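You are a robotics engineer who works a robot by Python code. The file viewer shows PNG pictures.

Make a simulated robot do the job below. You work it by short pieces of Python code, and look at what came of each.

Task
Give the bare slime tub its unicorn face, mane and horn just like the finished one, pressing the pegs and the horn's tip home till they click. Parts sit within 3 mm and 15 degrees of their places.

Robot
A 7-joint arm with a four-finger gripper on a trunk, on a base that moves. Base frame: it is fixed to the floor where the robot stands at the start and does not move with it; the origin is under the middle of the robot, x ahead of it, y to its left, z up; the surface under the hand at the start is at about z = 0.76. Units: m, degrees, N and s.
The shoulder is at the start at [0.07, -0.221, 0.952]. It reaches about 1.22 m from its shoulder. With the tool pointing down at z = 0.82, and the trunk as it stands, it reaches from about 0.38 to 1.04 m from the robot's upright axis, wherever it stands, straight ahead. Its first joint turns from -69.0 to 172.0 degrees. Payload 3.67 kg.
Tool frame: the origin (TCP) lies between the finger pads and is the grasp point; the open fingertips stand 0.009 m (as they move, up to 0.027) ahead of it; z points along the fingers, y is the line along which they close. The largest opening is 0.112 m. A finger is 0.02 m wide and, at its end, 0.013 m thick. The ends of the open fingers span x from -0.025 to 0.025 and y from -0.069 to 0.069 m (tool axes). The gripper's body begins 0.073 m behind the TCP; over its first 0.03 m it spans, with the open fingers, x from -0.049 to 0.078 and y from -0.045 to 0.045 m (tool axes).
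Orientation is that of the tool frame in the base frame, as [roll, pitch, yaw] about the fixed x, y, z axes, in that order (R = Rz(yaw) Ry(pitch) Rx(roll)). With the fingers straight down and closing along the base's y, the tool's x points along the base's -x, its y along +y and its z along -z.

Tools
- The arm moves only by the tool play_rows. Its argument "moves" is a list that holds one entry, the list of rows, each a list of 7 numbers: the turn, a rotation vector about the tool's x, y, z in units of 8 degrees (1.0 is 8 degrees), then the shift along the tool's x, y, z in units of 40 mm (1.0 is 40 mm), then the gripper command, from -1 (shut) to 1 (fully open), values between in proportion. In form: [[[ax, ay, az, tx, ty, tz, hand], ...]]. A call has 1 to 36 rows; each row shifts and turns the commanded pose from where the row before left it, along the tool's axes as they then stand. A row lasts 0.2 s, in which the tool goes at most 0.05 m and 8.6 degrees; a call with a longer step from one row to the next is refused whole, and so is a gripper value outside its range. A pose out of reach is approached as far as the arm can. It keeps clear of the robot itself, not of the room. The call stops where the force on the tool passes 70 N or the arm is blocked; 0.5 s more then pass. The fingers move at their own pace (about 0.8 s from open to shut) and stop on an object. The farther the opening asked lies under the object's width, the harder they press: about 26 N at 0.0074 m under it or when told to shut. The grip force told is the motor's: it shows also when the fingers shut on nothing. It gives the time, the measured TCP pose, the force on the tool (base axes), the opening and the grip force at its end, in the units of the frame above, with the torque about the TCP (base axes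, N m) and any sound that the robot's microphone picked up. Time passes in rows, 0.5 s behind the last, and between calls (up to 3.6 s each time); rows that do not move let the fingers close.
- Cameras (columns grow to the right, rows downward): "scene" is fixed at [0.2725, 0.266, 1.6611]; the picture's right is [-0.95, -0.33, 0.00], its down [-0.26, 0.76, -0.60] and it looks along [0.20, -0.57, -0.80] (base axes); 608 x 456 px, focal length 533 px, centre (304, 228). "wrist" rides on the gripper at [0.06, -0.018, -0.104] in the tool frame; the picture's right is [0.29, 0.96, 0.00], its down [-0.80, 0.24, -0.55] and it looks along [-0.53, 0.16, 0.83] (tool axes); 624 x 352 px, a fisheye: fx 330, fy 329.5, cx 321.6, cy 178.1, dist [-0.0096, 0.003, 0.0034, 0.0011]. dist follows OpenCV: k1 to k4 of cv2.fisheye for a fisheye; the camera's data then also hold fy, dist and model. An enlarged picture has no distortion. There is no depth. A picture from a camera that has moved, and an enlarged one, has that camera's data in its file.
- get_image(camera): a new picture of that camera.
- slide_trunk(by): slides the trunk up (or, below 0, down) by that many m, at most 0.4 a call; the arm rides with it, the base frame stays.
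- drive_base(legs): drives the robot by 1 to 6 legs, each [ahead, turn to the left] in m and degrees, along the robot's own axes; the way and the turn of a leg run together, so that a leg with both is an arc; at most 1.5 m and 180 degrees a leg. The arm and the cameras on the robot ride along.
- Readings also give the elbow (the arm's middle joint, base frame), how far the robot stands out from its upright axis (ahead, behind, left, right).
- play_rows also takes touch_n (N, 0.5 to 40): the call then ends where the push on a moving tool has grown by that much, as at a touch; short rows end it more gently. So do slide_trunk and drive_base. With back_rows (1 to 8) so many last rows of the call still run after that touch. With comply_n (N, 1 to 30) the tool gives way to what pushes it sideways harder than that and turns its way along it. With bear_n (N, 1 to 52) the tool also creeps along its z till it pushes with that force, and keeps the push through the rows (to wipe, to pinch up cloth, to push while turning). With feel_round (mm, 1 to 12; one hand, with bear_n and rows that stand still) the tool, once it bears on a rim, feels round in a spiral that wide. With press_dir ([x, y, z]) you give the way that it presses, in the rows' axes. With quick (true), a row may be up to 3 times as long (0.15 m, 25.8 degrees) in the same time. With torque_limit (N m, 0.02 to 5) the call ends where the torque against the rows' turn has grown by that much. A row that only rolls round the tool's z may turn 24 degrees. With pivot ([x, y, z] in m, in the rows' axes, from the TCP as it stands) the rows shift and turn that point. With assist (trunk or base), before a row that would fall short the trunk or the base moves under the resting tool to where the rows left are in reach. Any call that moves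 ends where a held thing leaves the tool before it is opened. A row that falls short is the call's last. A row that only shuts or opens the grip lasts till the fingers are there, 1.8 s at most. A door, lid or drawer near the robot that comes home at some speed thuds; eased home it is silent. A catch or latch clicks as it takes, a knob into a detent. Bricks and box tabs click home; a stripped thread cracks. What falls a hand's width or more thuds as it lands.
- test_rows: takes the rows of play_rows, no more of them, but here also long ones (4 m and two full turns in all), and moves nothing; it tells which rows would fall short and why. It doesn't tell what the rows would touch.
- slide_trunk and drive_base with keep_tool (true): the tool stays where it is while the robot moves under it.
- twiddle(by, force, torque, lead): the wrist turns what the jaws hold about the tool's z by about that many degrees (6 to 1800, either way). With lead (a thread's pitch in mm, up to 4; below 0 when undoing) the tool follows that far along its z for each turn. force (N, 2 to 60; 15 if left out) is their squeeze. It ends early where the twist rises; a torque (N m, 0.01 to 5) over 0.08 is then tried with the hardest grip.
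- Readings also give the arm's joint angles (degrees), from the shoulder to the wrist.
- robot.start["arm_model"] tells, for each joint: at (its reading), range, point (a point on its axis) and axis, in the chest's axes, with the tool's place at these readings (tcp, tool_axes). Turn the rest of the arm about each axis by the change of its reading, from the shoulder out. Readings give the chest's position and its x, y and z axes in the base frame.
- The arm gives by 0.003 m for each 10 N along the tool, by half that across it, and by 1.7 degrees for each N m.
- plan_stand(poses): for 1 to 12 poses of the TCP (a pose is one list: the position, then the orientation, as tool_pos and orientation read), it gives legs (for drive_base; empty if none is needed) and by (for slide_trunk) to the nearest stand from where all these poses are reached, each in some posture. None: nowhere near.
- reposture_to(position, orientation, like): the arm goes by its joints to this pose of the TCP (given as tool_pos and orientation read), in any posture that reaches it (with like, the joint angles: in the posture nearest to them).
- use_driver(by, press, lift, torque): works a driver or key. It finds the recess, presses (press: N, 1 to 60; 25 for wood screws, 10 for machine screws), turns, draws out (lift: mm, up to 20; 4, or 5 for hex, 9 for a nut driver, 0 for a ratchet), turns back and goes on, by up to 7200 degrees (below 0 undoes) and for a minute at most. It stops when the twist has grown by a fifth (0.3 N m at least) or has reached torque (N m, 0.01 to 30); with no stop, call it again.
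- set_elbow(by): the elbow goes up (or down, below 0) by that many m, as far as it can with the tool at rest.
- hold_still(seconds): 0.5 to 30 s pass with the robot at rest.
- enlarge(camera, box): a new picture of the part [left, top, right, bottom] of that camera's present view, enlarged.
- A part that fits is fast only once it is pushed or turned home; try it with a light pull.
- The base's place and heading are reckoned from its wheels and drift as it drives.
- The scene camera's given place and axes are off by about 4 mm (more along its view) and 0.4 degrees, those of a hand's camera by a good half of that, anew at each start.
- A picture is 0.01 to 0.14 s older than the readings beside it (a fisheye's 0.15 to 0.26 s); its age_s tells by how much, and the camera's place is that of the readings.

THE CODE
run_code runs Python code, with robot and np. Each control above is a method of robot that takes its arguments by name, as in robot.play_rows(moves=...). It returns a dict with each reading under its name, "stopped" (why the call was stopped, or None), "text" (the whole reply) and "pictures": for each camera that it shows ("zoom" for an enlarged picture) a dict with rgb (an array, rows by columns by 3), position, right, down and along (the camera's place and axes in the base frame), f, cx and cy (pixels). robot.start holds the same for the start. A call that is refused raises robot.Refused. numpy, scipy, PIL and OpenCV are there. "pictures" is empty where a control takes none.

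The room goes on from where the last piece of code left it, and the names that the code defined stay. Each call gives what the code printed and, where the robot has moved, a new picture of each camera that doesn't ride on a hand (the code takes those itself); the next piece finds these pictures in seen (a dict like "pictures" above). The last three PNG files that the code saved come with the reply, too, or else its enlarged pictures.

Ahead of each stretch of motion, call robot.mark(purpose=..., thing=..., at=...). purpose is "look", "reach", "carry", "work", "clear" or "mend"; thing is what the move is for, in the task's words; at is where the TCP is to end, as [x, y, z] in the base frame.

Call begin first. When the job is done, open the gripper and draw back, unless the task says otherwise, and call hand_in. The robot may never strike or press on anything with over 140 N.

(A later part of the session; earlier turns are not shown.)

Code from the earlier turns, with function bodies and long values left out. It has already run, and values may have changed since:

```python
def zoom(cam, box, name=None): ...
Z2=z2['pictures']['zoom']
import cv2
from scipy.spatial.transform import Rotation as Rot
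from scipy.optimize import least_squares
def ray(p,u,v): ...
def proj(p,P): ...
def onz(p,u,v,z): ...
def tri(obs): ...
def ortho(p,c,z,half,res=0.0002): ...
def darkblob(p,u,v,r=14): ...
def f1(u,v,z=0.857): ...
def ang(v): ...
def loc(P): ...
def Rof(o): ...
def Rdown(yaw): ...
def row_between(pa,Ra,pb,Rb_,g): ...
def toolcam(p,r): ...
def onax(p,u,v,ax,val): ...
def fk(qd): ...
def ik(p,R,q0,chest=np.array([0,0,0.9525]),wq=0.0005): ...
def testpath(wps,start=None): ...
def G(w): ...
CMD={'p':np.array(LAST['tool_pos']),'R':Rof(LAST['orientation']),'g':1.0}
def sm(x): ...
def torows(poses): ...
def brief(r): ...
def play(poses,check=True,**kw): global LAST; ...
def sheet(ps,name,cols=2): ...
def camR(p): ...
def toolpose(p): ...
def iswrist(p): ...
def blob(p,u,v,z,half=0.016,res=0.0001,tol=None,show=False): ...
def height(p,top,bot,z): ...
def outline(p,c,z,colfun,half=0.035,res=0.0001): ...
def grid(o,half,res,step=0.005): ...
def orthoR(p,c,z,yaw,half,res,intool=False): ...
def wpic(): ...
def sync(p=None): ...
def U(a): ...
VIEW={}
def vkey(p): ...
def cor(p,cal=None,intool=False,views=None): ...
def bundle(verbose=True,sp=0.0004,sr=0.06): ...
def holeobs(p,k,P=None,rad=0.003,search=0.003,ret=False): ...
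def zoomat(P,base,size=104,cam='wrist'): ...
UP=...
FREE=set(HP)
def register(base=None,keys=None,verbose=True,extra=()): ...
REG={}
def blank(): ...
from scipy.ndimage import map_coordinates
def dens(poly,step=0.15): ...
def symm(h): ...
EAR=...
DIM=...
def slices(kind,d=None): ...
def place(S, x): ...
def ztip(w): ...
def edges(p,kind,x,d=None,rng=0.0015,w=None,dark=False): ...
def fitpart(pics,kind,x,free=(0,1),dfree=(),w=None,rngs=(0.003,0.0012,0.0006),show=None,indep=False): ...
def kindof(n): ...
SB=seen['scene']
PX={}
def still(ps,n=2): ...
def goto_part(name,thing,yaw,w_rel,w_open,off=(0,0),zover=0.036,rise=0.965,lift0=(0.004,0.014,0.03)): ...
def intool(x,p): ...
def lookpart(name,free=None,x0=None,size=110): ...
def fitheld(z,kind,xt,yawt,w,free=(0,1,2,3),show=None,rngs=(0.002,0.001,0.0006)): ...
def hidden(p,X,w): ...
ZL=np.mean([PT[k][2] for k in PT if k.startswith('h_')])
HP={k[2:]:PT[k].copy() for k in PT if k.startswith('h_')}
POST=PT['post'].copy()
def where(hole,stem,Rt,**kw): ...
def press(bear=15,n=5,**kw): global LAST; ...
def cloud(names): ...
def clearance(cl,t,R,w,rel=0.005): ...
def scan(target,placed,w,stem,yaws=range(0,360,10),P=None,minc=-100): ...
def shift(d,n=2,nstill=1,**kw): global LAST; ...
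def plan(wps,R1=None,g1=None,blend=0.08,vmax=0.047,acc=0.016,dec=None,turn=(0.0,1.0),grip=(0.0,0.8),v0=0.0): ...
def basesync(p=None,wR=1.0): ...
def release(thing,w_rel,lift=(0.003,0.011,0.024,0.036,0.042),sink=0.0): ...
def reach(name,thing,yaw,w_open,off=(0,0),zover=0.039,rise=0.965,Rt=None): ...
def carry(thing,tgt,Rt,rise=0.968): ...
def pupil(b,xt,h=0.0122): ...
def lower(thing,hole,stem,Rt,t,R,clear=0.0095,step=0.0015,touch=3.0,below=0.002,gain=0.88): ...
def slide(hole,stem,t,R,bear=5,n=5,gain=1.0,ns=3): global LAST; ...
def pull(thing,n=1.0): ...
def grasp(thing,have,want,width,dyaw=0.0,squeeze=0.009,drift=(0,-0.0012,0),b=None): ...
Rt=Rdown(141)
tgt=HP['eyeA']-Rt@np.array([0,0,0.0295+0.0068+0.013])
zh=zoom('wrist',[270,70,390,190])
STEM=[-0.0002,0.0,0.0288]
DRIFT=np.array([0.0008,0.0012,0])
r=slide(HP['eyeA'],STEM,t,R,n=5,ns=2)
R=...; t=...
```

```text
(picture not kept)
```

```python
r=press(6,n=3)
assert 'snap' in r['text']
ok=pull('eye'); t,R=where(HP['eyeA'],STEM,Rt)
assert ok
FREE.discard('eyeA')
r=release('eye',0.0245,sink=0.0003)
za=zoom('scene',[340,75,425,139])
r=reach('snout','snout',255,0.042,zover=0.043)
b,x,x2,im=lookpart('snout',size=180); have=intool(x,b)
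sheet([za,im],'s1')
```

```text
time=95.7 | tool_pos=[0.4144, -0.6901, 0.8531] | orientation=[179.8, 0.2, 141.4] | ft_force=[0.1, -1.0, 3.5] | torque=[-0.07, -0.02, 0.0] | opening=0.019 | grip_force=25.1 | joint angles=[157.3, 33.0, -45.9, 117.5, -10.2, -23.5, -6.3]
   >> mean force: [0.13, 0.08, 2.66]
   >> joints allow a turn about the tool's z of: [250.0, -190.0]
   >> heard: snap
time=96.6 | tool_pos=[0.4145, -0.6901, 0.8532] | orientation=[179.7, 0.2, 141.4] | ft_force=[-0.2, 1.6, 0.9] | torque=[-0.06, -0.03, 0.04] | opening=0.019 | grip_force=25.4 | joint angles=[157.4, 33.0, -45.9, 117.5, -10.2, -23.6, -6.3]
   >> mean force: [-0.24, 1.16, 1.8]
   >> joints allow a turn about the tool's z of: [250.0, -190.0]
time=97.5 | tool_pos=[0.4122, -0.6921, 0.8544] | orientation=[179.8, 0.2, 141.4] | ft_force=[1.6, -1.8, -1.5] | torque=[-0.1, 0.0, 0.06] | opening=0.019 | grip_force=25.8 | joint angles=[157.4, 32.9, -46.0, 117.6, -10.2, -23.5, -6.3]
   >> mean force: [2.05, -0.7, -0.7]
   >> joints allow a turn about the tool's z of: [250.0, -190.0]
   reg ['green', 'purple', 'snout'] shift [ 1.5878  2.2636 -0.8767] rot [ 0.0736  0.0062 -1.0114] rms 0.014
   OFF [ 0.4174 -0.1047 -0.0928] [-0.0711 -0.1516 -0.5346]
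time=99.7 | tool_pos=[0.4128, -0.6914, 0.8973] | orientation=[179.9, 0.2, 141.5] | ft_force=[-0.4, 0.8, -0.2] | torque=[-0.01, 0.0, 0.01] | opening=0.0243 | grip_force=0.0 | joint angles=[160.9, 29.9, -47.3, 117.7, -9.7, -27.7, -6.7]
   >> joints allow a turn about the tool's z of: [240.0, -180.0]
   err mm [0.1126 0.9067 1.0053] deg [0.0091 0.0015 0.0616] chest [0.0007, 0.0004, 1.121]
time=104.4 | tool_pos=[0.5902, -0.0768, 0.8148] | orientation=[-179.9, 0.0, -104.7] | ft_force=[-0.3, -1.2, -0.4] | torque=[-0.02, 0.02, -0.02] | opening=0.0413 | grip_force=0.0 | joint angles=[138.3, -4.2, 15.5, 122.5, -25.0, -17.5, -37.0]
   >> mean force: [0.41, -0.51, -0.27]
   >> joints allow a turn about the tool's z of: [90.0, -170.0]
   err mm [-4.0367  2.9473  0.6   ] deg [-0.0256 -0.0967  0.3   ] chest [0.0008, 0.0006, 1.1207]
   snout at fixed z [  0.5932  -0.0802   0.7712 -15.4756] {'n': 140, 'med': 0.083, 'inl': 0.96, 'd': array([15.1, 26.3, 11.3])} in tool [ 1.2875 -3.3633 44.2614] 
    free z [  0.5932  -0.0804   0.7719 -15.4047] {'n': 140, 'med': 0.025, 'inl': 1.0, 'd': array([15.1, 26.3, 11.3])} in tool [ 1.5056 -3.4288 43.5711]
at 104 s; pictures: scene, s1.png
```

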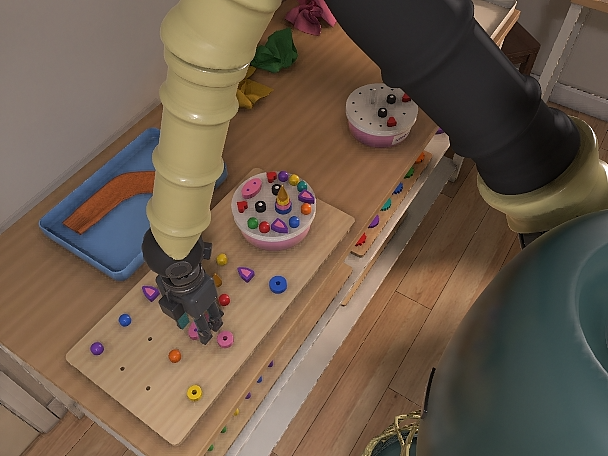

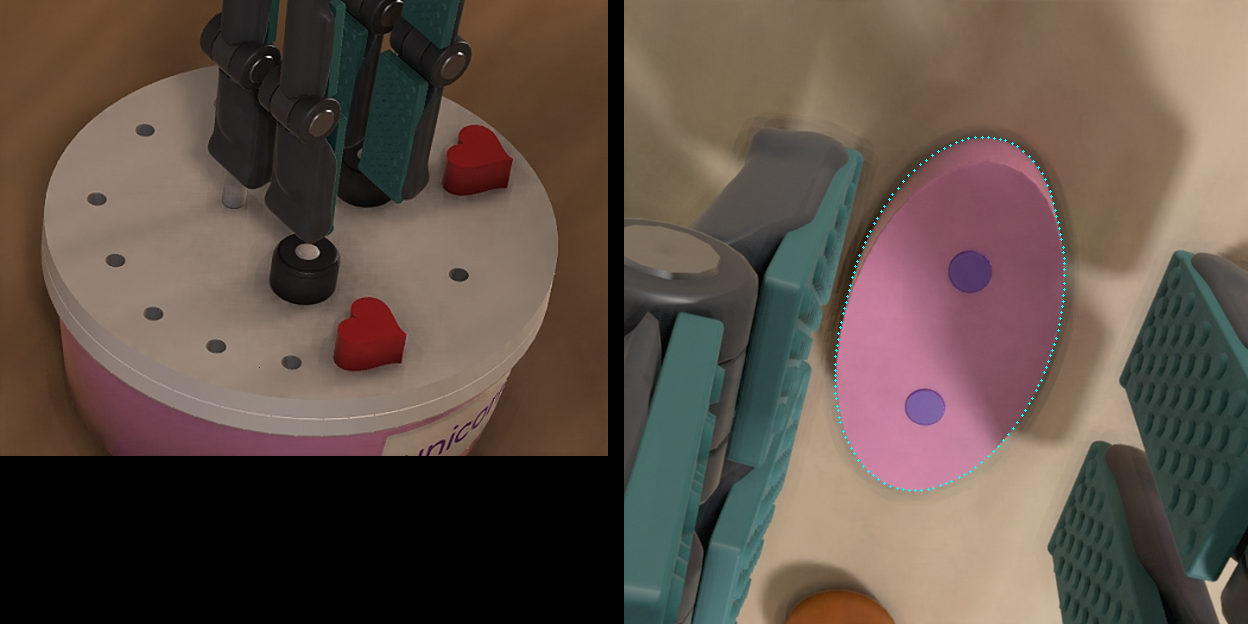

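```python
def scene_holes(z,keys):
    out={}
    for k in keys:
        u,v=proj(cor(z),HP[k]); H,Wd=z['rgb'].shape[:2]
        if not(20<u<Wd-20 and 20<v<H-20): continue
        h=holeobs(z,k,search=0.005)
        if h and abs(h[2]-3.25)<0.45 and h[3]<0.2: out[k]=h[1]
    return out
def apply_rigid(A,B):
    global UP,POST
    ca,cb=A.mean(0),B.mean(0); a,b_=A-ca,B-cb
    th=np.arctan2(np.sum(a[:,0]*b_[:,1]-a[:,1]*b_[:,0]),np.sum(a[:,:2]*b_[:,:2])); Rz=Rot.from_euler('z',th).as_matrix()
    d=cb-ca; d[2]=0
    for k in HP: HP[k]=Rz@(HP[k]-ca)+ca+d
    POST=Rz@(POST-ca)+ca+d; UP+=np.degrees(th)
    print('   tub moved',d*1e3,round(np.degrees(th),2),'resid',np.abs((a@Rz.T-b_)[:,:2]).max()*1e3,'UP',UP)
def track_tub(z):
    o=scene_holes(z,sorted(FREE)); print('   seen',list(o))
    if len(o)>=3: apply_rigid(np.array([HP[k] for k in o]),np.array(list(o.values())))
o=scene_holes(Z2,sorted(FREE)); print({k:((o[k]-HP[k])*1e3).round(2) for k in o})
track_tub(za)
def grasp(thing,have,want,width,dyaw=0.0,squeeze=0.009,drift=(0,-0.0008,0),b=None):
    basesync(b,wR=0.3); p=CMD['p'].copy(); R=CMD['R']; R1=Rot.from_euler('z',dyaw,degrees=True).as_matrix()@R
    tgt=p+R@np.array(have)-R1@np.array(want); w0=(CMD['g']+1)*0.056
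    p=p+drift; CMD['p']=p.copy()
    robot.mark(purpose='reach',thing=thing,at=list(tgt))
    fr=[np.array([0.7,0.7,0.3]),np.array([1,1,0.75])]+[np.ones(3)]*6
    ws=[w0,w0-(w0-width-0.004)*0.2,w0-(w0-width-0.004)*0.6,width+0.003,width-0.001,width-0.005,width-squeeze,width-squeeze]
    return play([(p+(tgt-p)*f,R1,G(max(w_,0))) for f,w_ in zip(fr,ws)],check=False)
def toolyaw(b): return ang(toolpose(b)[1][:,0])
print(toolyaw(b),x[3]-90)
r=grasp('snout',(intool(x,b)+intool(x2,b))/2,[0,0,0.0298],0.0296,dyaw=x[3]-90-toolyaw(b))
zh=zoom('wrist',[235,45,415,225]); ims=[]
print(fitheld(zh,'snout',[0,0,0.0298],90,r['opening'],show=ims))
assert 0.026<r['opening']<0.032
Rt=Rdown(270+UP); STEM=[0,0,0.0295]; tgt=HP['snout']-Rt@np.array([0,0,0.0295+0.0068+0.013])
r=carry('snout',tgt,Rt)
t,R=where(HP['snout'],STEM,Rt)
zh=zoom('wrist',[235,45,415,225]); ims=[]
print(fitheld(zh,'snout',[0,0,0.0298],90,r['opening'],show=ims))
sheet([REG['base'],ims[0]],'s1')
```

```text
{'blue': array([ 0.  , -0.01,  0.  ]), 'earA': array([0.  , 0.05, 0.  ]), 'green': array([ 0.05, -0.19,  0.  ]), 'orange': array([0.  , 0.02, 0.  ]), 'purple': array([0.05, 0.02, 0.  ]), 'red': array([ 0.01, -0.11,  0.  ]), 'snout': array([0.06, 0.03, 0.  ]), 'teal': array([0.01, 0.02, 0.  ]), 'yellow': array([0.03, 0.05, 0.  ])}
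   seen ['blue', 'earA', 'orange', 'purple', 'snout', 'teal', 'yellow']
   tub moved [-1.6151 -0.7972  0.    ] 1.01 resid 0.03828727551152822 UP -8.331052765523355
-104.63692159519293 -105.47556816836533
time=106.5 | tool_pos=[0.5935, -0.0791, 0.7996] | orientation=[179.9, -0.1, -105.5] | ft_force=[-0.2, -0.1, 0.2] | torque=[0.01, -0.01, 0.01] | opening=0.0292 | grip_force=24.4 | joint angles=[136.7, -4.7, 14.8, 121.9, -24.8, -16.5, -36.6]
   >> mean force: [0.01, -0.05, 0.24]
   >> joints allow a turn about the tool's z of: [100.0, -180.0]
   err mm [ 0.3941  0.5393 -1.4102] deg [-0.0502  0.1688  0.239 ] chest [0.0008, 0.0007, 1.1207]
(array([-0.0005, -0.0002,  0.0285]), np.float64(90.21158991873341), {'n': 87, 'med': 0.036, 'inl': 0.98, 'd': array([15.1, 26.3, 11.3])})
time=112.0 | tool_pos=[0.3664, -0.7143, 0.8747] | orientation=[179.9, 0.2, -98.4] | ft_force=[0.1, 0.3, -0.1] | torque=[-0.02, -0.02, 0.01] | opening=0.0288 | grip_force=25.0 | joint angles=[161.6, 32.5, -52.5, 118.4, -7.8, -25.4, -133.5]
   >> mean force: [0.09, -0.01, -0.54]
   >> joints allow a turn about the tool's z of: [360.0, -50.0]
   err mm [ 0.8333 -2.2333  0.7939] deg [ 0.2124  0.0698 -0.0688] chest [0.0007, 0.0004, 1.1205]
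   reg ['blue', 'earA', 'orange', 'teal'] shift [ 0.1022 -0.0799 -1.6116] rot [-0.0057  0.0464 -0.1132] rms 0.021
   OFF [ 1.2231 -2.183  18.8541] [ 0.1814  0.0436 -0.3241]
(array([-0.0005, -0.0002,  0.0286]), np.float64(90.064869174823), {'n': 84, 'med': 0.061, 'inl': 0.92, 'd': array([15.1, 26.3, 11.3])})
at 112 s; pictures: scene, s1.png
```

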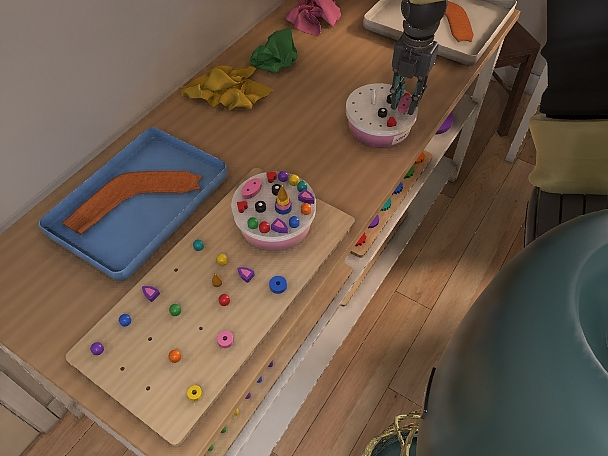

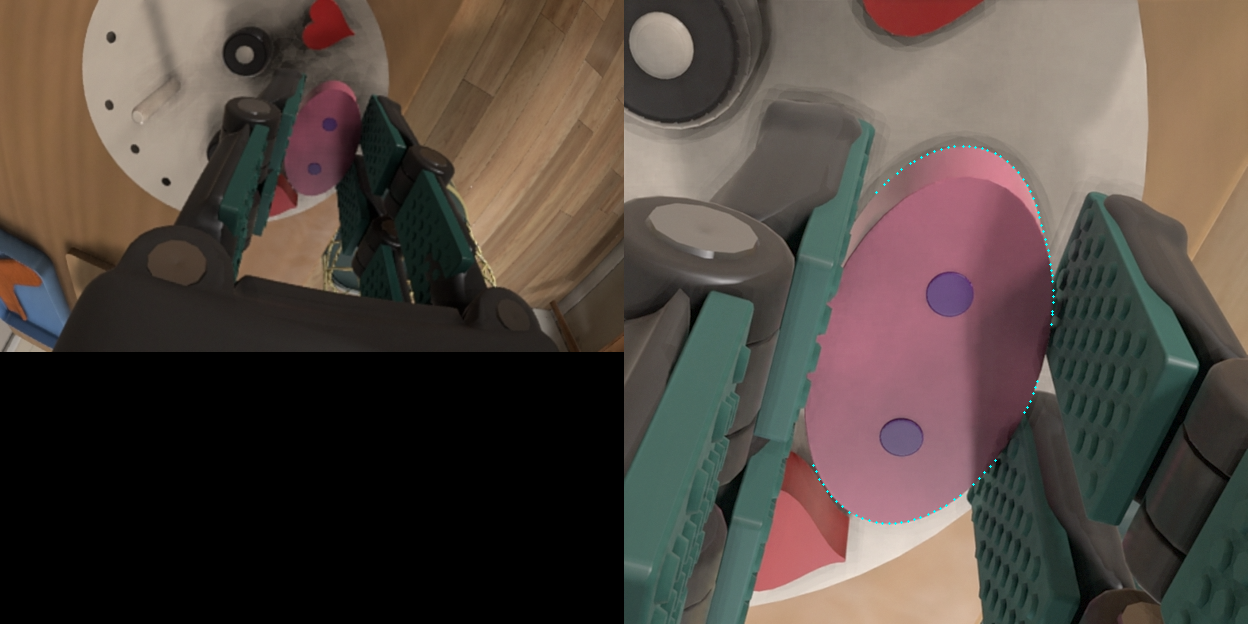

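```python
STEM=[-0.0007,-0.00015,0.029]
def insert(thing,hole,STEM,Rt,t,R,drift=None,keys=None,extra=None,P=None):
    P=HP[hole] if P is None else P; drift=DRIFT if drift is None else drift
    print('before',(t+R@STEM-P)*1e3)
    home,r=lower(thing,P,STEM,Rt,t+drift,R,gain=1.0)
    t,R=where(P,STEM,Rt)
    if 'snap' in r['text']: return True,t,R
    e=t+R@np.array(STEM)-P
    if e[2]<0.0045: r=press(6,n=4)
    elif e[2]<0.0082 and np.linalg.norm(e[:2])<0.004: r=slide(P,STEM,t,R,bear=5.5,n=6,ns=2)
    else: print('unexpected touch'); return False,t,R
    t,R=where(P,STEM,Rt)
    if 'snap' not in r['text'] and (t+R@np.array(STEM)-P)[2]<0.004:
        r=press(6,n=3); t,R=where(P,STEM,Rt)
    return 'snap' in r['text'],t,R
ok,t,R=insert('snout','snout',STEM,Rt,t,R)
if ok:
    ok=pull('snout'); t,R=where(HP['snout'],STEM,Rt)
print(ok)
blank()
```

```text
before [ 1.4771 -1.5151 19.3561]
time=114.1 | tool_pos=[0.3647, -0.7119, 0.8597] | orientation=[-179.9, -0.1, -98.1] | ft_force=[0.9, -0.3, 1.0] | torque=[0.0, -0.06, -0.03] | opening=0.0288 | grip_force=24.3 | joint angles=[160.8, 33.4, -52.3, 119.0, -8.4, -23.1, -133.5]
   >> joints allow a turn about the tool's z of: [360.0, -60.0]
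   >> stopped in row 8: the force on the tool changed by as much as was asked; the commanded pose now lies on the row's line, as far along as the tool got
   err mm [-0.6168  0.8376  7.8439] deg [-0.1133 -0.0847  0.2311] chest [0.0007, 0.0004, 1.1205]
   reg ['blue', 'earA', 'orange', 'teal'] shift [ 1.1722 -0.4148 -0.3557] rot [ 0.0103  0.0098 -0.1906] rms 0.011
   OFF [-0.4341  0.9949  5.5723] [-0.2632 -0.1596  0.2154]
time=116.1 | tool_pos=[0.3637, -0.7128, 0.8538] | orientation=[-180.0, 0.0, -98.1] | ft_force=[1.2, -0.2, 4.2] | torque=[0.08, 0.04, 0.03] | opening=0.0288 | grip_force=24.7 | joint angles=[160.3, 33.9, -52.1, 118.8, -8.6, -22.8, -133.3]
   >> mean force: [1.49, 0.7, 1.12]
   >> joints allow a turn about the tool's z of: [360.0, -60.0]
   >> heard: snap
   reg ['blue', 'earA', 'orange', 'teal'] shift [ 0.6032  1.0134 -0.3853] rot [ 0.0277  0.009  -0.2902] rms 0.023
   OFF [-0.3797  0.1036  1.1903] [-0.2197 -0.0467  0.0397]
time=116.9 | tool_pos=[0.3638, -0.7129, 0.8538] | orientation=[-180.0, -0.2, -97.9] | ft_force=[-0.6, 2.5, -0.7] | torque=[0.08, 0.02, 0.02] | opening=0.0288 | grip_force=24.2 | joint angles=[160.3, 34.0, -52.1, 118.7, -8.6, -22.9, -133.3]
   >> mean force: [-0.23, 2.04, -1.09]
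   >> joints allow a turn about the tool's z of: [360.0, -60.0]
   reg ['blue', 'earA', 'orange', 'teal'] shift [ 0.9543  1.3716 -1.395 ] rot [ 0.0216  0.0308 -0.3076] rms 0.022
   OFF [-0.0428  0.3345  0.1722] [-0.1475  0.0075  0.0477]
True
at 117 s; pictures: scene, b.png
```

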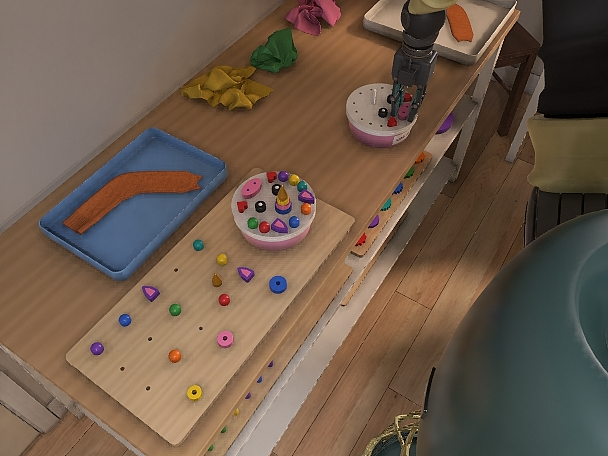

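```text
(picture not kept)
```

```python
FREE.discard('snout')
r=release('snout',0.0335,sink=0.0003)
za=zoom('scene',[340,75,425,139]); track_tub(za)
DIM['bead']=[10.5,9.0,17.5]
face=['post','heartA','heartB','eyeA','eyeB','snout']
for e in ('earA','earB'): scan(e,face,0.026,[0,0.0025,0.0295],[270+UP,90+UP])
face+=['earA','earB']
def gripspec(yaw,tilt,s,a,hc=0.0025):
    """tool rotation, and the bead's base centre in the tool frame; s: which finger pair holds (0: both)"""
    R=Rdown(yaw)@Rot.from_euler('y',-s*tilt,degrees=True).as_matrix()
    if s==0: return R,np.array([0,0,0.027+hc])
    corner=np.array([s*0.025,0,0.027])
    return R,corner+R.T@(-s*a*U(yaw)-[0,0,hc])
R_,st_=gripspec(0,30,1,0.003); print((R_@(np.array([[0.025,0,0.027],[-0.025,0,0.027],[0,0,-0.1]])-st_).T).T)
def best(target,placed,opts,yaws=range(0,360,5),top=2):
    cl=cloud(placed)
    for tilt,s,a in opts:
        out=[]
        for y in yaws:
            R,stem=gripspec(y,tilt,s,a); out.append((*clearance(cl,HP[target]-R@stem,R,0.0187 if s==0 else 0.0205,rel=0.005),y))
        out.sort(reverse=True); print('  ',target,'tilt',tilt,'s',s,'a',a,out[:top])
O0=[(0,0,0),(0,1,0.007)]; O1=[(20,1,0.004),(30,1,0.003),(40,1,0.002)]
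best('orange',face,O0); best('blue',face+['orange'],O0)
best('red',face,O0); best('green',face+['red'],O0+O1)
best('green',face,O0); best('red',face+['green'],O1)
best('teal',face,O0); best('yellow',face+['teal'],O0); best('purple',face+['teal','yellow'],O1)
best('purple',face,O0); best('yellow',face+['purple'],O0); best('teal',face+['purple','yellow'],O1); best('yellow',face+['purple','teal'],O1)
sheet([za],'s1',1)
```

```text
time=119.2 | tool_pos=[0.3646, -0.7142, 0.8969] | orientation=[-180.0, -0.1, -97.9] | ft_force=[-1.0, -0.3, -0.2] | torque=[0.03, 0.01, 0.0] | opening=0.034 | grip_force=0.1 | joint angles=[163.8, 30.8, -53.3, 118.9, -8.9, -27.1, -133.1]
   >> joints allow a turn about the tool's z of: [360.0, -50.0]
   err mm [ 0.538  -0.8999  0.4125] deg [0.0845 0.0122 0.0379] chest [0.0008, 0.0002, 1.1205]
   seen ['blue', 'earA', 'earB', 'orange', 'purple', 'red', 'teal', 'yellow']
   tub moved [-0.9168 -0.0671  0.    ] 0.23 resid 0.09980028922955408 UP -8.096480267723383
earA 261.9035197322766:14.9 81.90351973227662:14.9
earB 261.9035197322766:14.7 81.90351973227662:14.7
[[ 0.003   0.      0.0025]
 [-0.0403  0.      0.0275]
 [ 0.0448  0.      0.125 ]]
   orange tilt 0 s 0 a 0 [(np.float64(-4.2), 'earA', 285), (np.float64(-4.2), 'earA', 105)]
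   orange tilt 0 s 1 a 0.007 [(np.float64(9.7), 'earB', 115), (np.float64(9.4), 'earA', 120)]
   blue tilt 0 s 0 a 0 [(np.float64(-4.5), 'earB', 240), (np.float64(-4.5), 'earB', 235)]
   blue tilt 0 s 1 a 0.007 [(np.float64(-0.4), 'orange', 200), (np.float64(-0.8), 'earB', 195)]
   red tilt 0 s 0 a 0 [(np.float64(-1.7), 'earB', 215), (np.float64(-1.7), 'earB', 35)]
   red tilt 0 s 1 a 0.007 [(np.float64(9.8), 'earB', 30), (np.float64(9.6), 'earB', 25)]
   green tilt 0 s 0 a 0 [(np.float64(-1.7), 'red', 185), (np.float64(-1.7), 'red', 5)]
   green tilt 0 s 1 a 0.007 [(np.float64(3.8), 'heartB', 30), (np.float64(3.4), 'red', 35)]
   green tilt 20 s 1 a 0.004 [(np.float64(4.3), 'heartB', 355), (np.float64(4.2), 'red', 30)]
   green tilt 30 s 1 a 0.003 [(np.float64(5.8), 'eyeB', 10), (np.float64(5.8), 'eyeB', 5)]
   green tilt 40 s 1 a 0.002 [(np.float64(5.8), 'red', 5), (np.float64(5.5), 'eyeB', 185)]
   green tilt 0 s 0 a 0 [(np.float64(6.1), 'heartB', 270), (np.float64(6.1), 'heartB', 90)]
   green tilt 0 s 1 a 0.007 [(np.float64(10.5), 'heartB', 65), (np.float64(10.5), 'heartB', 60)]
   red tilt 20 s 1 a 0.004 [(np.float64(1.4), 'earB', 220), (np.float64(1.4), 'earB', 215)]
   red tilt 30 s 1 a 0.003 [(np.float64(3.6), 'green', 205), (np.float64(3.5), 'green', 5)]
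   red tilt 40 s 1 a 0.002 [(np.float64(3.8), 'earB', 15), (np.float64(3.5), 'green', 195)]
   teal tilt 0 s 0 a 0 [(np.float64(-1.6), 'earA', 310), (np.float64(-1.6), 'earA', 130)]
   teal tilt 0 s 1 a 0.007 [(np.float64(10.0), 'earA', 315), (np.float64(9.4), 'earA', 320)]
   yellow tilt 0 s 0 a 0 [(np.float64(-1.2), 'teal', 340), (np.float64(-1.2), 'teal', 160)]
   yellow tilt 0 s 1 a 0.007 [(np.float64(3.6), 'teal', 310), (np.float64(3.5), 'heartA', 315)]
   purple tilt 20 s 1 a 0.004 [(np.float64(1.2), 'heartA', 15), (np.float64(0.9), 'eyeA', 20)]
   purple tilt 30 s 1 a 0.003 [(np.float64(1.5), 'eyeA', 185), (np.float64(1.4), 'eyeA', 190)]
   purple tilt 40 s 1 a 0.002 [(np.float64(1.5), 'eyeA', 185), (np.float64(1.5), 'eyeA', 15)]
   purple tilt 0 s 0 a 0 [(np.float64(-1.9), 'eyeA', 215), (np.float64(-1.9), 'eyeA', 35)]
   purple tilt 0 s 1 a 0.007 [(np.float64(5.2), 'eyeA', 225), (np.float64(4.3), 'heartA', 230)]
   yellow tilt 0 s 0 a 0 [(np.float64(-1.6), 'purple', 180), (np.float64(-1.6), 'purple', 0)]
   yellow tilt 0 s 1 a 0.007 [(np.float64(4.1), 'purple', 210), (np.float64(2.9), 'purple', 215)]
   teal tilt 20 s 1 a 0.004 [(np.float64(1.4), 'earA', 145), (np.float64(1.4), 'earA', 140)]
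   teal tilt 30 s 1 a 0.003 [(np.float64(3.6), 'earA', 140), (np.float64(3.3), 'earA', 340)]
   teal tilt 40 s 1 a 0.002 [(np.float64(3.7), 'yellow', 150), (np.float64(3.6), 'earA', 330)]
   yellow tilt 20 s 1 a 0.004 [(np.float64(0.7), 'teal', 160), (np.float64(0.2), 'purple', 0)]
   yellow tilt 30 s 1 a 0.003 [(np.float64(3.6), 'purple', 160), (np.float64(3.3), 'eyeA', 0)]
   yellow tilt 40 s 1 a 0.002 [(np.float64(3.8), 'purple', 350), (np.float64(3.5), 'purple', 170)]
at 119 s; pictures: scene, s1.png
```

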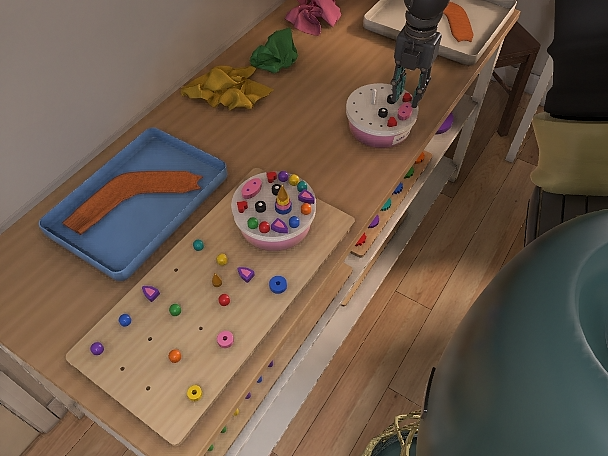

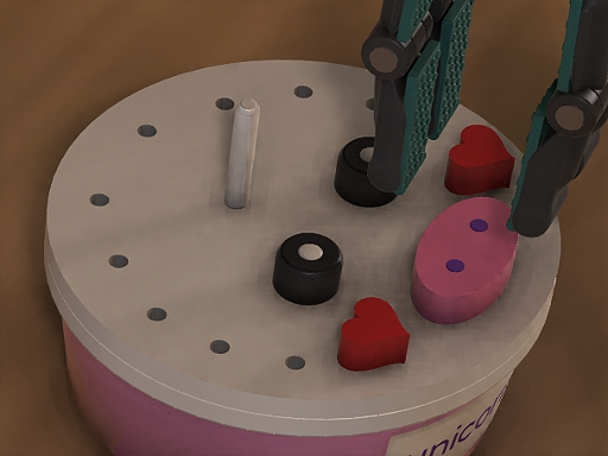

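```python
from scipy.signal import fftconvolve
def circleobs(p,P,rad,search=0.004):
    pc=cor(p); res=0.00006; half=rad*1.5+search
    o=ortho(pc,P,P[2],half,res).astype(np.float32); n=o.shape[0]
    o=np.log(cv2.GaussianBlur(o,(0,0),1.8)+12)
    gx=cv2.Sobel(o,cv2.CV_32F,1,0); gy=cv2.Sobel(o,cv2.CV_32F,0,1); gm=np.sqrt((gx**2+gy**2).sum(2))
    gm=np.minimum(gm,np.percentile(gm,96)); r=rad/res; m=int(r+6); Y,X=np.mgrid[-m:m+1,-m:m+1]; K=np.exp(-0.5*((np.hypot(X,Y)-r)/2.5)**2)
    sc=fftconvolve(gm,K,'same'); Y,X=np.mgrid[:n,:n]; sc[np.hypot(X-n/2,Y-n/2)>search/res]=0
    cy,cx=np.unravel_index(sc.argmax(),sc.shape); c=np.array([cx,cy],float)
    th=np.linspace(0,2*np.pi,72,endpoint=False); rr=np.arange(r-9,r+9,0.25)
    for it in range(2):
        Xs=c[0]+np.cos(th)[:,None]*rr; Ys=c[1]+np.sin(th)[:,None]*rr
        pr=np.stack([map_coordinates(o[...,i],[Ys,Xs],order=1,mode='nearest') for i in range(3)],-1)
        g=np.linalg.norm(np.gradient(cv2.GaussianBlur(pr,(7,1),2),axis=1),axis=2); j=g.argmax(1); I=np.arange(72)
        pts=np.stack([Xs[I,j],Ys[I,j]],1)
        s=least_squares(lambda x:np.hypot(pts[:,0]-x[0],pts[:,1]-x[1])-x[2],[*c,r],loss='cauchy',f_scale=1.0); c=s.x[:2]
    Q=np.array([P[0]+(c[0]-n/2)*res,P[1]-(c[1]-n/2)*res,P[2]])
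    return tuple(proj(pc,Q)),Q,s.x[2]*res*1e3,np.percentile(np.abs(s.fun),75)*res*1e3
Vv=U(UP+90)
LM={'pupA':HP['eyeA']+[0,0,0.012],'pupB':HP['eyeB']+[0,0,0.012],'nosA':HP['snout']+0.011*Vv+[0,0,0.0115],'nosB':HP['snout']-0.011*Vv+[0,0,0.0115],'post':POST.copy()}
LR={'pupA':0.00385,'pupB':0.00385,'nosA':0.003,'nosB':0.003,'post':0.0022}
t,R=register(); bw=REG['base']; ims=[]; LOBS={k:[] for k in LM}
for k in LM:
    for base,cam,size in ((bw,'wrist',60),(SB,'scene',24)):
        z=zoomat(LM[k],base,size,cam); h=circleobs(z,LM[k],LR[k],0.002); print(k,cam,((h[1]-LM[k])*1e3).round(2),round(h[2],2),round(h[3],3))
        im=z['rgb'].copy(); cv2.circle(im,(int(h[0][0]),int(h[0][1])),4,(0,255,0),-1); ims.append(cv2.resize(im,(260,int(260*im.shape[0]/im.shape[1]))))
        if h[3]<0.08: LOBS[k].append((cor(z),*h[0]))
sheet(ims,'s1',5); sheet([bw],'s2',1)
for k in LM:
    if len(LOBS[k])==2: P,e=tri(LOBS[k]); print(k,((P-LM[k])*1e3).round(2),e)
```

```text
reg ['blue', 'earA', 'orange', 'teal'] shift [-0.1221  0.3279 -0.5304] rot [-0.0073  0.0171  0.0339] rms 0.009
pupA wrist [-0.77 -0.43  0.  ] 3.74 0.314
pupA scene [ 0.06 -1.21  0.  ] 4.11 0.062
pupB wrist [0.15 0.22 0.  ] 4.06 0.014
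pupB scene [ 0.17 -1.3   0.  ] 3.99 0.228
nosA wrist [-0.11  0.38  0.  ] 3.07 0.04
nosA scene [-0.04 -0.76  0.  ] 3.07 0.082
nosB wrist [0.02 0.26 0.  ] 3.05 0.039
nosB scene [ 0.08 -0.82  0.  ] 3.04 0.077
post wrist [ 0.18 -0.32  0.  ] 2.46 0.196
post scene [-0.03  0.52  0.  ] 2.39 0.176
nosB [0.04 0.02 0.7 ] [2.9387091789618304e-05, 2.9387091789751742e-05]
at 119 s; pictures: s1.png, s2.png
```

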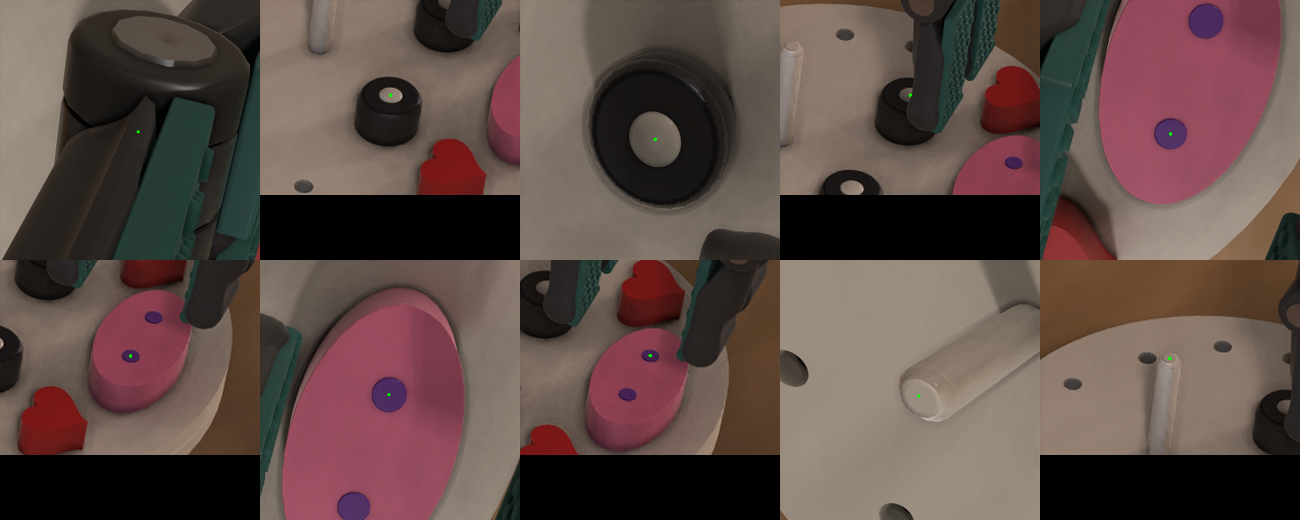

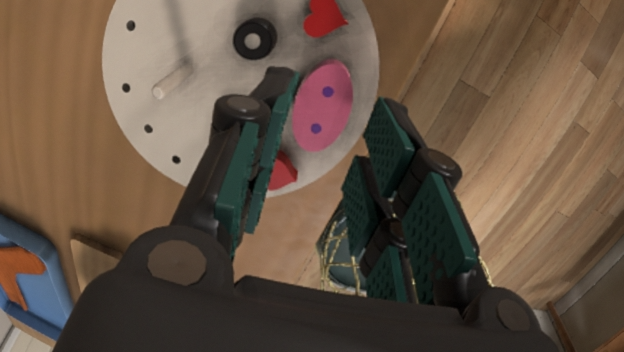

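```python
POST=POST+[0.0001,-0.0001,-0.00045]
print('post in face frame',(POST-(HP['eyeA']+HP['eyeB'])/2)@U(UP),(POST-(HP['eyeA']+HP['eyeB'])/2)@U(UP+90),POST[2]-ZL)
LMON={'pupA','pupB','nosA','nosB'}
def landmarks():
    Vv=U(UP+90); L={'pupA':(HP['eyeA']+[0,0,0.01295],0.00405),'pupB':(HP['eyeB']+[0,0,0.01295],0.00405),'nosA':(HP['snout']+0.011*Vv+[0,0,0.0122],0.00305),'nosB':(HP['snout']-0.011*Vv+[0,0,0.0122],0.00305)}
    return {k:v for k,v in L.items() if k in LMON}
def register(base=None,keys=None,verbose=True,extra=()):
    base=base or wpic(); obs=list(extra); VIEW.pop(vkey(base),None)
    for k in (keys or sorted(FREE)):
        u,v=proj(cor(base),HP[k])
        if not(8<u<616 and 8<v<300): continue
        z=zoomat(HP[k],base,70); h=holeobs(z,k,search=0.004)
        if h and abs(h[2]-3.25)<0.2 and h[3]<0.07: obs.append((k,z,h[0],HP[k]))
    for k,(P,rad) in landmarks().items():
        u,v=proj(cor(base),P)
        if not(12<u<612 and 12<v<300): continue
        z=zoomat(P,base,70); h=circleobs(z,P,rad,0.0045)
        if abs(h[2]-rad*1e3)<0.15 and h[3]<0.075: obs.append((k,z,h[0],P))
    t,R=toolpose(base); key=vkey(base)
    def f(x):
        res=[]
        for k,z,uv,P in obs:
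            pc=cor(z,views={key:x}); res+=list((proj(pc,P)-uv)/z['f']*np.linalg.norm(P-pc['position'])/0.00008)
        return np.r_[res,x[:2]/0.002,x[2]/0.001,x[3:5]/np.radians(0.1),x[5]/np.radians(0.3)]
    s=least_squares(f,np.zeros(6),x_scale=0.001); s=least_squares(f,s.x,x_scale=0.001,loss='soft_l1',f_scale=2); x=s.x
    VIEW[key]=x
    if verbose: print('   reg',[o[0] for o in obs],'shift',x[:3]*1e3,'rot',np.degrees(x[3:]),'rms',round(float(np.sqrt(np.mean(s.fun[:2*len(obs)]**2))*0.08),3) if obs else None)
    REG['obs']=obs; REG['base']=base
    return t+x[:3],Rot.from_rotvec(x[3:]).as_matrix()@R
t,R=register()
r=reach('ear2','ear',255,0.046,off=(0,0.0021),zover=0.043)
b,x,x2,im=lookpart('ear2',size=140)
sheet([b,im],'s1')
```

```text
post in face frame 0.036075745114526804 -9.757217784441901e-05 0.03987005731773996
   reg ['blue', 'earA', 'orange', 'teal', 'pupB', 'nosA', 'nosB'] shift [-0.1313  0.2962 -0.5632] rot [0.0046 0.0053 0.0423] rms 0.028
time=124.0 | tool_pos=[0.7135, -0.1129, 0.8166] | orientation=[-179.5, 0.0, -104.9] | ft_force=[0.7, 0.2, 0.0] | torque=[0.03, 0.0, 0.02] | opening=0.0457 | grip_force=0.0 | joint angles=[134.1, -13.2, 1.6, 106.6, 17.2, -27.3, -79.9]
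   >> mean force: [0.3, -0.31, -0.13]
   >> joints allow a turn about the tool's z of: [20.0, -160.0]
   err mm [-1.4236 -0.1296  2.4   ] deg [-0.129  -0.4831  0.1   ] chest [0.0011, -0.0001, 1.1201]
   ear2 at fixed z [  0.7129  -0.1123   0.7712 -15.6349] {'n': 138, 'med': 0.227, 'inl': 0.54, 'd': array([11.4])} in tool [ 0.0326  2.0804 44.4757] 
    free z [  0.713   -0.1133   0.7737 -15.1455] {'n': 139, 'med': 0.034, 'inl': 0.93, 'd': array([11.4])} in tool [ 0.9828  1.7221 41.9744]
at 124 s; pictures: scene, s1.png
```

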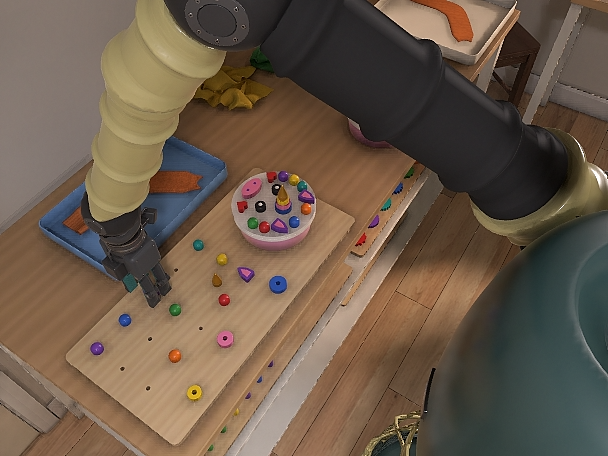

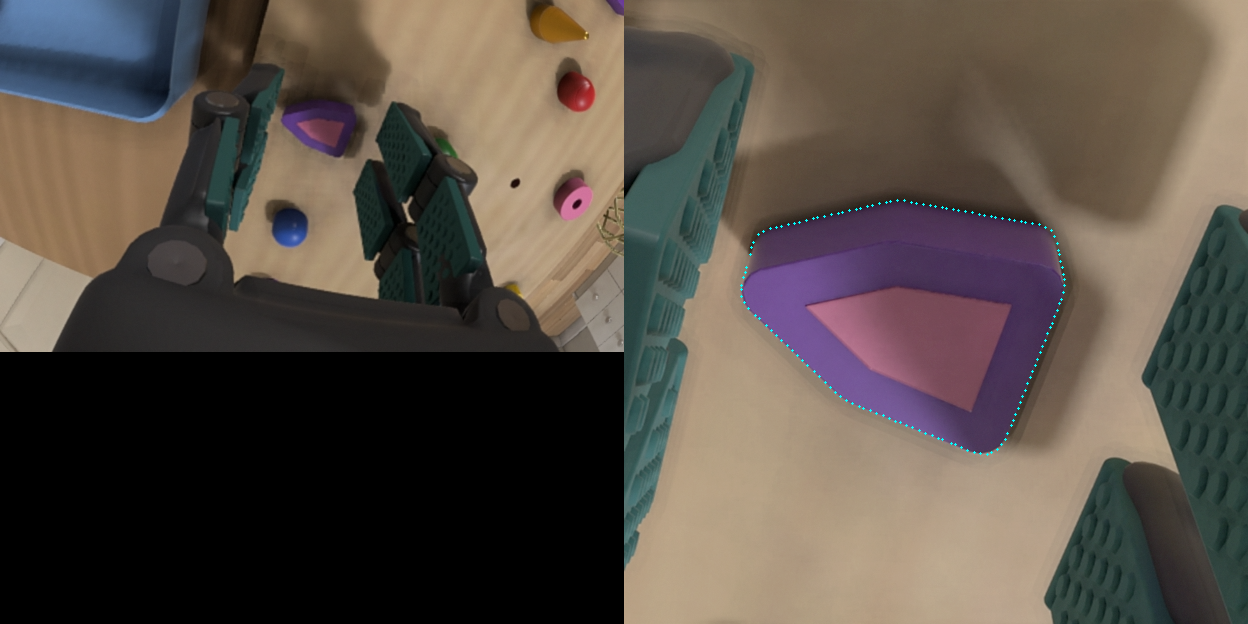

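```python
EAR=EAR*1.013
b,x,x2,im=lookpart('ear2',size=140)
def grasp(thing,have,want,width,Rt=None,squeeze=0.009,drift=(0,-0.0006,0),b=None):
    basesync(b,wR=0.7); p=CMD['p'].copy(); R=CMD['R']; R1=R if Rt is None else Rt
    tgt=p+R@np.array(have)-R1@np.array(want); w0=(CMD['g']+1)*0.056
    p=p+drift; CMD['p']=p.copy()
    robot.mark(purpose='reach',thing=thing,at=list(tgt))
    fr=[np.array([0.7,0.7,0.3]),np.array([1,1,0.75])]+[np.ones(3)]*6
    ws=[w0,w0-(w0-width-0.004)*0.2,w0-(w0-width-0.004)*0.6,width+0.003,width-0.001,width-0.005,width-squeeze,width-squeeze]
    return play([(p+(tgt-p)*f,R1,G(max(w_,0))) for f,w_ in zip(fr,ws)],check=False)
r=grasp('ear',(intool(x,b)+intool(x2,b))/2,[0,0.0021,0.0302],0.0268,Rt=Rdown(x2[3]-90))
zh=zoom('wrist',[255,60,395,200]); ims=[]
print(fitheld(zh,'ear',[0,0.0021,0.0295],90,r['opening'],show=ims))
sheet(ims,'s1',1)
assert 0.024<r['opening']<0.030
Rt=Rdown(270+UP); STEM=[0,0.0021,0.0295]; tgt=HP['earB']-Rt@(np.array(STEM)+[0,0,0.0068+0.013])
r=carry('ear',tgt,Rt)
t,R=where(HP['earB'],STEM,Rt)
zh=zoom('wrist',[255,60,395,200]); ims=[]
xt,yw,info=fitheld(zh,'ear',[0,0.0021,0.0295],90,r['opening'],show=ims); print(xt*1e3,yw,info)
sheet([REG['base'],ims[0]],'s1')
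```

```text
ear2 at fixed z [  0.7129  -0.1122   0.7712 -15.1723] {'n': 138, 'med': 0.114, 'inl': 0.97, 'd': array([11.4])} in tool [-0.0919  2.0436 44.4759] 
    free z [  0.7129  -0.1126   0.7721 -15.1142] {'n': 138, 'med': 0.045, 'inl': 0.94, 'd': array([11.4])} in tool [ 0.2637  1.9558 43.6072]
time=126.1 | tool_pos=[0.7146, -0.1109, 0.8018] | orientation=[179.6, 0.1, -105.2] | ft_force=[0.5, -0.5, 1.2] | torque=[-0.03, 0.0, 0.02] | opening=0.0268 | grip_force=24.1 | joint angles=[132.6, -13.0, 1.6, 105.8, 17.2, -27.3, -79.4]
   >> mean force: [-0.1, 0.02, 0.23]
   >> joints allow a turn about the tool's z of: [20.0, -160.0]
   err mm [ 0.2552  2.0892 -0.493 ] deg [ 0.2011  0.3599 -0.0855] chest [0.001, -0.0, 1.1201]
(array([0.0009, 0.0016, 0.0304]), np.float64(91.28306338037271), {'n': 80, 'med': 0.055, 'inl': 0.91, 'd': array([11.4])})
time=131.8 | tool_pos=[0.4625, -0.7697, 0.8731] | orientation=[180.0, 0.0, -98.2] | ft_force=[-1.1, 0.1, -0.1] | torque=[0.0, -0.01, -0.01] | opening=0.0268 | grip_force=23.9 | joint angles=[156.8, 38.0, -43.5, 103.9, -14.4, -34.0, -124.6]
   >> mean force: [0.66, -0.32, -0.17]
   >> joints allow a turn about the tool's z of: [360.0, -70.0]
   err mm [ 0.0987  1.9491 -0.8061] deg [-0.     -0.     -0.1035] chest [-0.0004, -0.001, 1.1209]
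   reg ['earA', 'green', 'teal', 'yellow', 'nosB'] shift [ 0.1023  1.2702 -1.223 ] rot [ 0.0594 -0.0314  0.0023] rms 0.037
   OFF [-0.4165  0.9324 17.9191] [ 0.0386  0.0019 -0.0247]
[ 0.5087  1.6598 31.0396] 91.96905668721956 {'n': 77, 'med': 0.045, 'inl': 0.92, 'd': array([11.4])}
at 132 s; pictures: scene, s1.png
```

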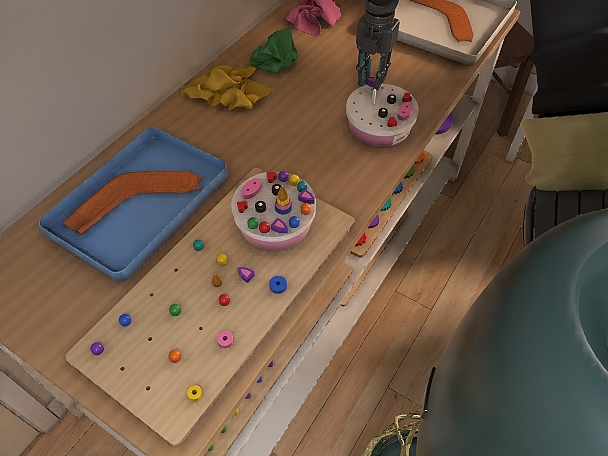

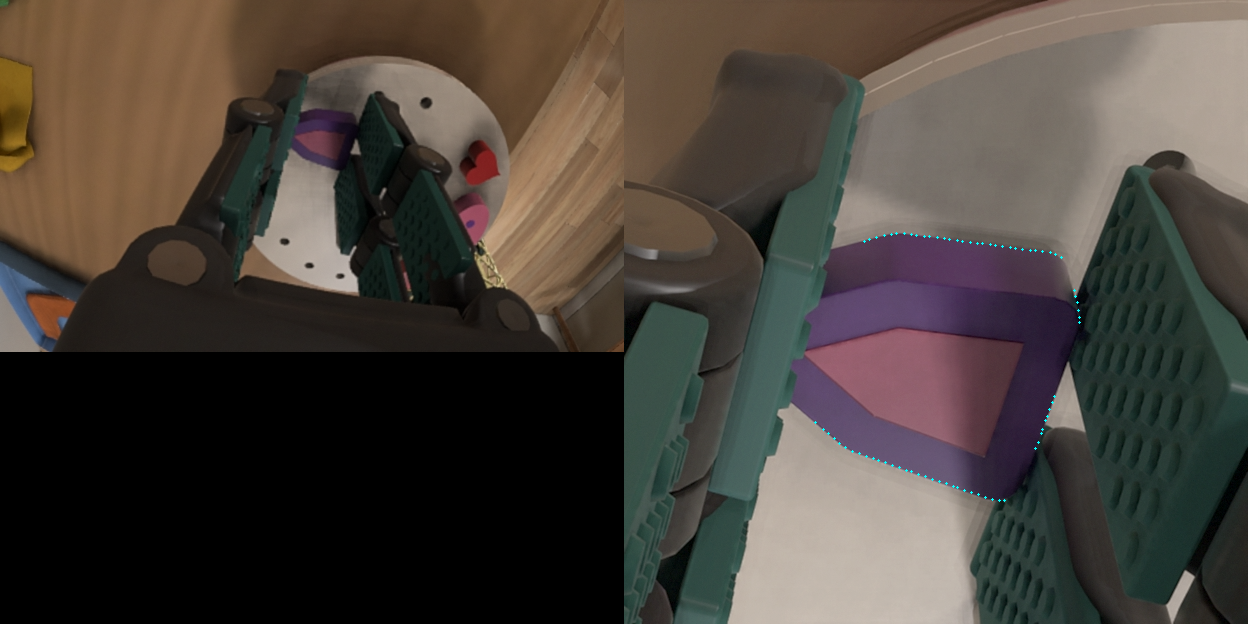

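```python
for n in ('ear2','heart2','eye1','eye2','snout'):
    P=PX[n][:3].copy(); z=zoomat(P,SB,24,'scene'); h=circleobs(z,P,0.00325,0.003); d=h[1]-P
    print(n,'u,v',(d@U(-15)*1e3).round(2),(d@U(75)*1e3).round(2),round(h[2],2),round(h[3],3))
blank()
```

```text
ear2 u,v 0.42 -0.06 3.62 0.035
heart2 u,v 0.51 -0.09 3.62 0.051
eye1 u,v -0.01 -0.06 3.66 0.026
eye2 u,v 0.02 -0.08 3.66 0.031
snout u,v -0.15 0.09 3.66 0.029
at 132 s; pictures: b.png
```

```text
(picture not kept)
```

```python
STEM=[0.0004,0.0012,0.0311]; Rt=Rdown(270+UP-1.5); DRIFT=np.array([0.0003,0.0007,0])
ok,t,R=insert('ear','earB',STEM,Rt,t,R)
if ok:
    ok=pull('ear'); t,R=where(HP['earB'],STEM,Rt)
print(ok)
blank()
```

```text
before [ 0.4179  0.4103 16.3187]
time=133.6 | tool_pos=[0.4595, -0.7712, 0.8631] | orientation=[179.9, 0.1, -99.6] | ft_force=[0.7, 0.1, -0.1] | torque=[0.02, -0.02, -0.02] | opening=0.0268 | grip_force=24.0 | joint angles=[156.1, 38.6, -43.5, 103.8, -14.1, -33.3, -123.7]
   >> joints allow a turn about the tool's z of: [360.0, -70.0]
   >> stopped in row 6: the force on the tool changed by as much as was asked; the commanded pose now lies on the row's line, as far along as the tool got
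   err mm [-2.0721 -0.041   9.1439] deg [ 0.1153  0.0819 -0.0034] chest [-0.0003, -0.001, 1.1209]
   reg ['earA', 'green', 'teal', 'yellow', 'nosB'] shift [ 1.2021 -0.0727 -1.3315] rot [ 0.0148 -0.0723 -0.0072] rms 0.034
   OFF [-1.4852 -1.0031  6.8017] [ 0.1673 -0.0297  0.105 ]
time=135.3 | tool_pos=[0.4624, -0.77, 0.8573] | orientation=[179.8, 0.0, -99.6] | ft_force=[0.1, 1.0, 2.8] | torque=[0.01, 0.05, -0.01] | opening=0.0268 | grip_force=23.8 | joint angles=[155.3, 39.0, -43.0, 103.6, -14.3, -32.8, -123.4]
   >> mean force: [0.04, 0.68, 0.91]
   >> joints allow a turn about the tool's z of: [360.0, -70.0]
   >> heard: snap
   reg ['earA', 'green', 'teal', 'nosB'] shift [ 1.2769 -0.4821 -0.7677] rot [ 0.0067 -0.1077 -0.0626] rms 0.031
   OFF [-0.0156  0.1675  0.0334] [0.1171 0.0236 0.1556]
time=136.2 | tool_pos=[0.4625, -0.7701, 0.8572] | orientation=[179.8, 0.1, -99.6] | ft_force=[-2.5, 2.0, 2.2] | torque=[-0.01, 0.08, -0.02] | opening=0.0268 | grip_force=24.1 | joint angles=[155.3, 39.0, -43.0, 103.6, -14.3, -32.9, -123.4]
   >> mean force: [-1.35, 2.22, 1.64]
   >> joints allow a turn about the tool's z of: [360.0, -70.0]
time=137.1 | tool_pos=[0.4624, -0.7702, 0.8572] | orientation=[180.0, 0.0, -99.5] | ft_force=[-1.5, 2.2, -0.9] | torque=[-0.04, -0.06, 0.06] | opening=0.0268 | grip_force=23.5 | joint angles=[155.5, 39.0, -43.1, 103.7, -14.3, -32.6, -123.5]
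   >> mean force: [-1.36, 1.86, -0.62]
   >> joints allow a turn about the tool's z of: [360.0, -70.0]
   reg ['earA', 'green', 'teal', 'nosB'] shift [-0.087  -0.1991 -0.9102] rot [ 0.001  -0.0225  0.135 ] rms 0.023
   OFF [0.0144 0.1316 0.0405] [ 0.097  -0.1044  0.2257]
True
at 137 s; pictures: scene, b.png
```

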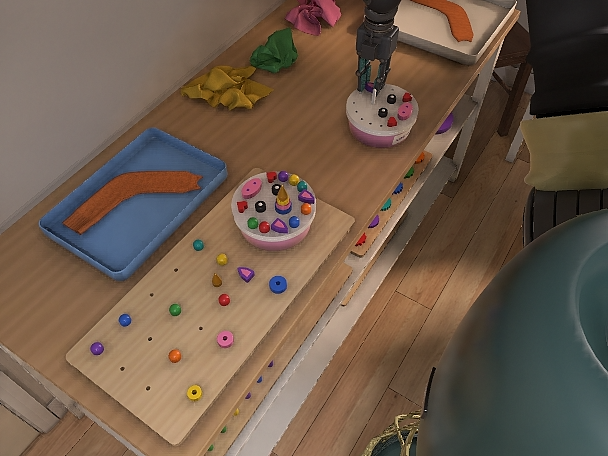

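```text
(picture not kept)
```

```python
FREE.discard('earB')
r=release('ear',0.033,sink=0.0003)
za=zoom('scene',[340,75,425,139]); track_tub(za)
r=reach('ear1','ear',255,0.046,off=(0,0.0019),zover=0.043)
b,x,x2,im=lookpart('ear1',size=140)
sheet([za,im],'s1')
```

```text
time=139.3 | tool_pos=[0.4626, -0.7731, 0.901] | orientation=[-179.9, 0.2, -100.0] | ft_force=[0.5, -0.6, 0.1] | torque=[0.01, -0.02, 0.01] | opening=0.0332 | grip_force=0.0 | joint angles=[159.0, 36.6, -44.4, 103.8, -14.0, -36.4, -123.2]
   >> joints allow a turn about the tool's z of: [360.0, -60.0]
   err mm [ 0.592  -2.5619  2.0703] deg [ 0.1324 -0.0912 -0.4973] chest [-0.0002, -0.0011, 1.1209]
   seen ['blue', 'earA', 'green', 'orange', 'purple', 'red', 'teal', 'yellow']
   tub moved [ 0.156 -0.287  0.   ] -0.11 resid 0.11777812132841847 UP -8.210325120397338
time=143.5 | tool_pos=[0.558, -0.2093, 0.8115] | orientation=[179.8, 0.0, -104.9] | ft_force=[0.1, -1.1, -0.4] | torque=[-0.01, 0.0, 0.03] | opening=0.0451 | grip_force=0.0 | joint angles=[140.3, -3.2, -0.1, 129.2, 12.8, -11.5, -85.7]
   >> mean force: [0.29, -0.33, -0.01]
   >> joints allow a turn about the tool's z of: [90.0, -160.0]
   err mm [-1.558   1.6073 -2.7   ] deg [0.0516 0.1932 0.1   ] chest [0.0006, -0.0004, 1.1221]
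   ear1 at fixed z [  0.5569  -0.2102   0.7712 -15.3802] {'n': 132, 'med': 0.149, 'inl': 0.99, 'd': array([11.4])} in tool [ 1.4542 -0.5316 41.5483] 
    free z [  0.5569  -0.2107   0.7724 -15.2867] {'n': 131, 'med': 0.031, 'inl': 0.98, 'd': array([11.4])} in tool [ 1.9476 -0.6817 40.3475]
at 144 s; pictures: scene, s1.png
```

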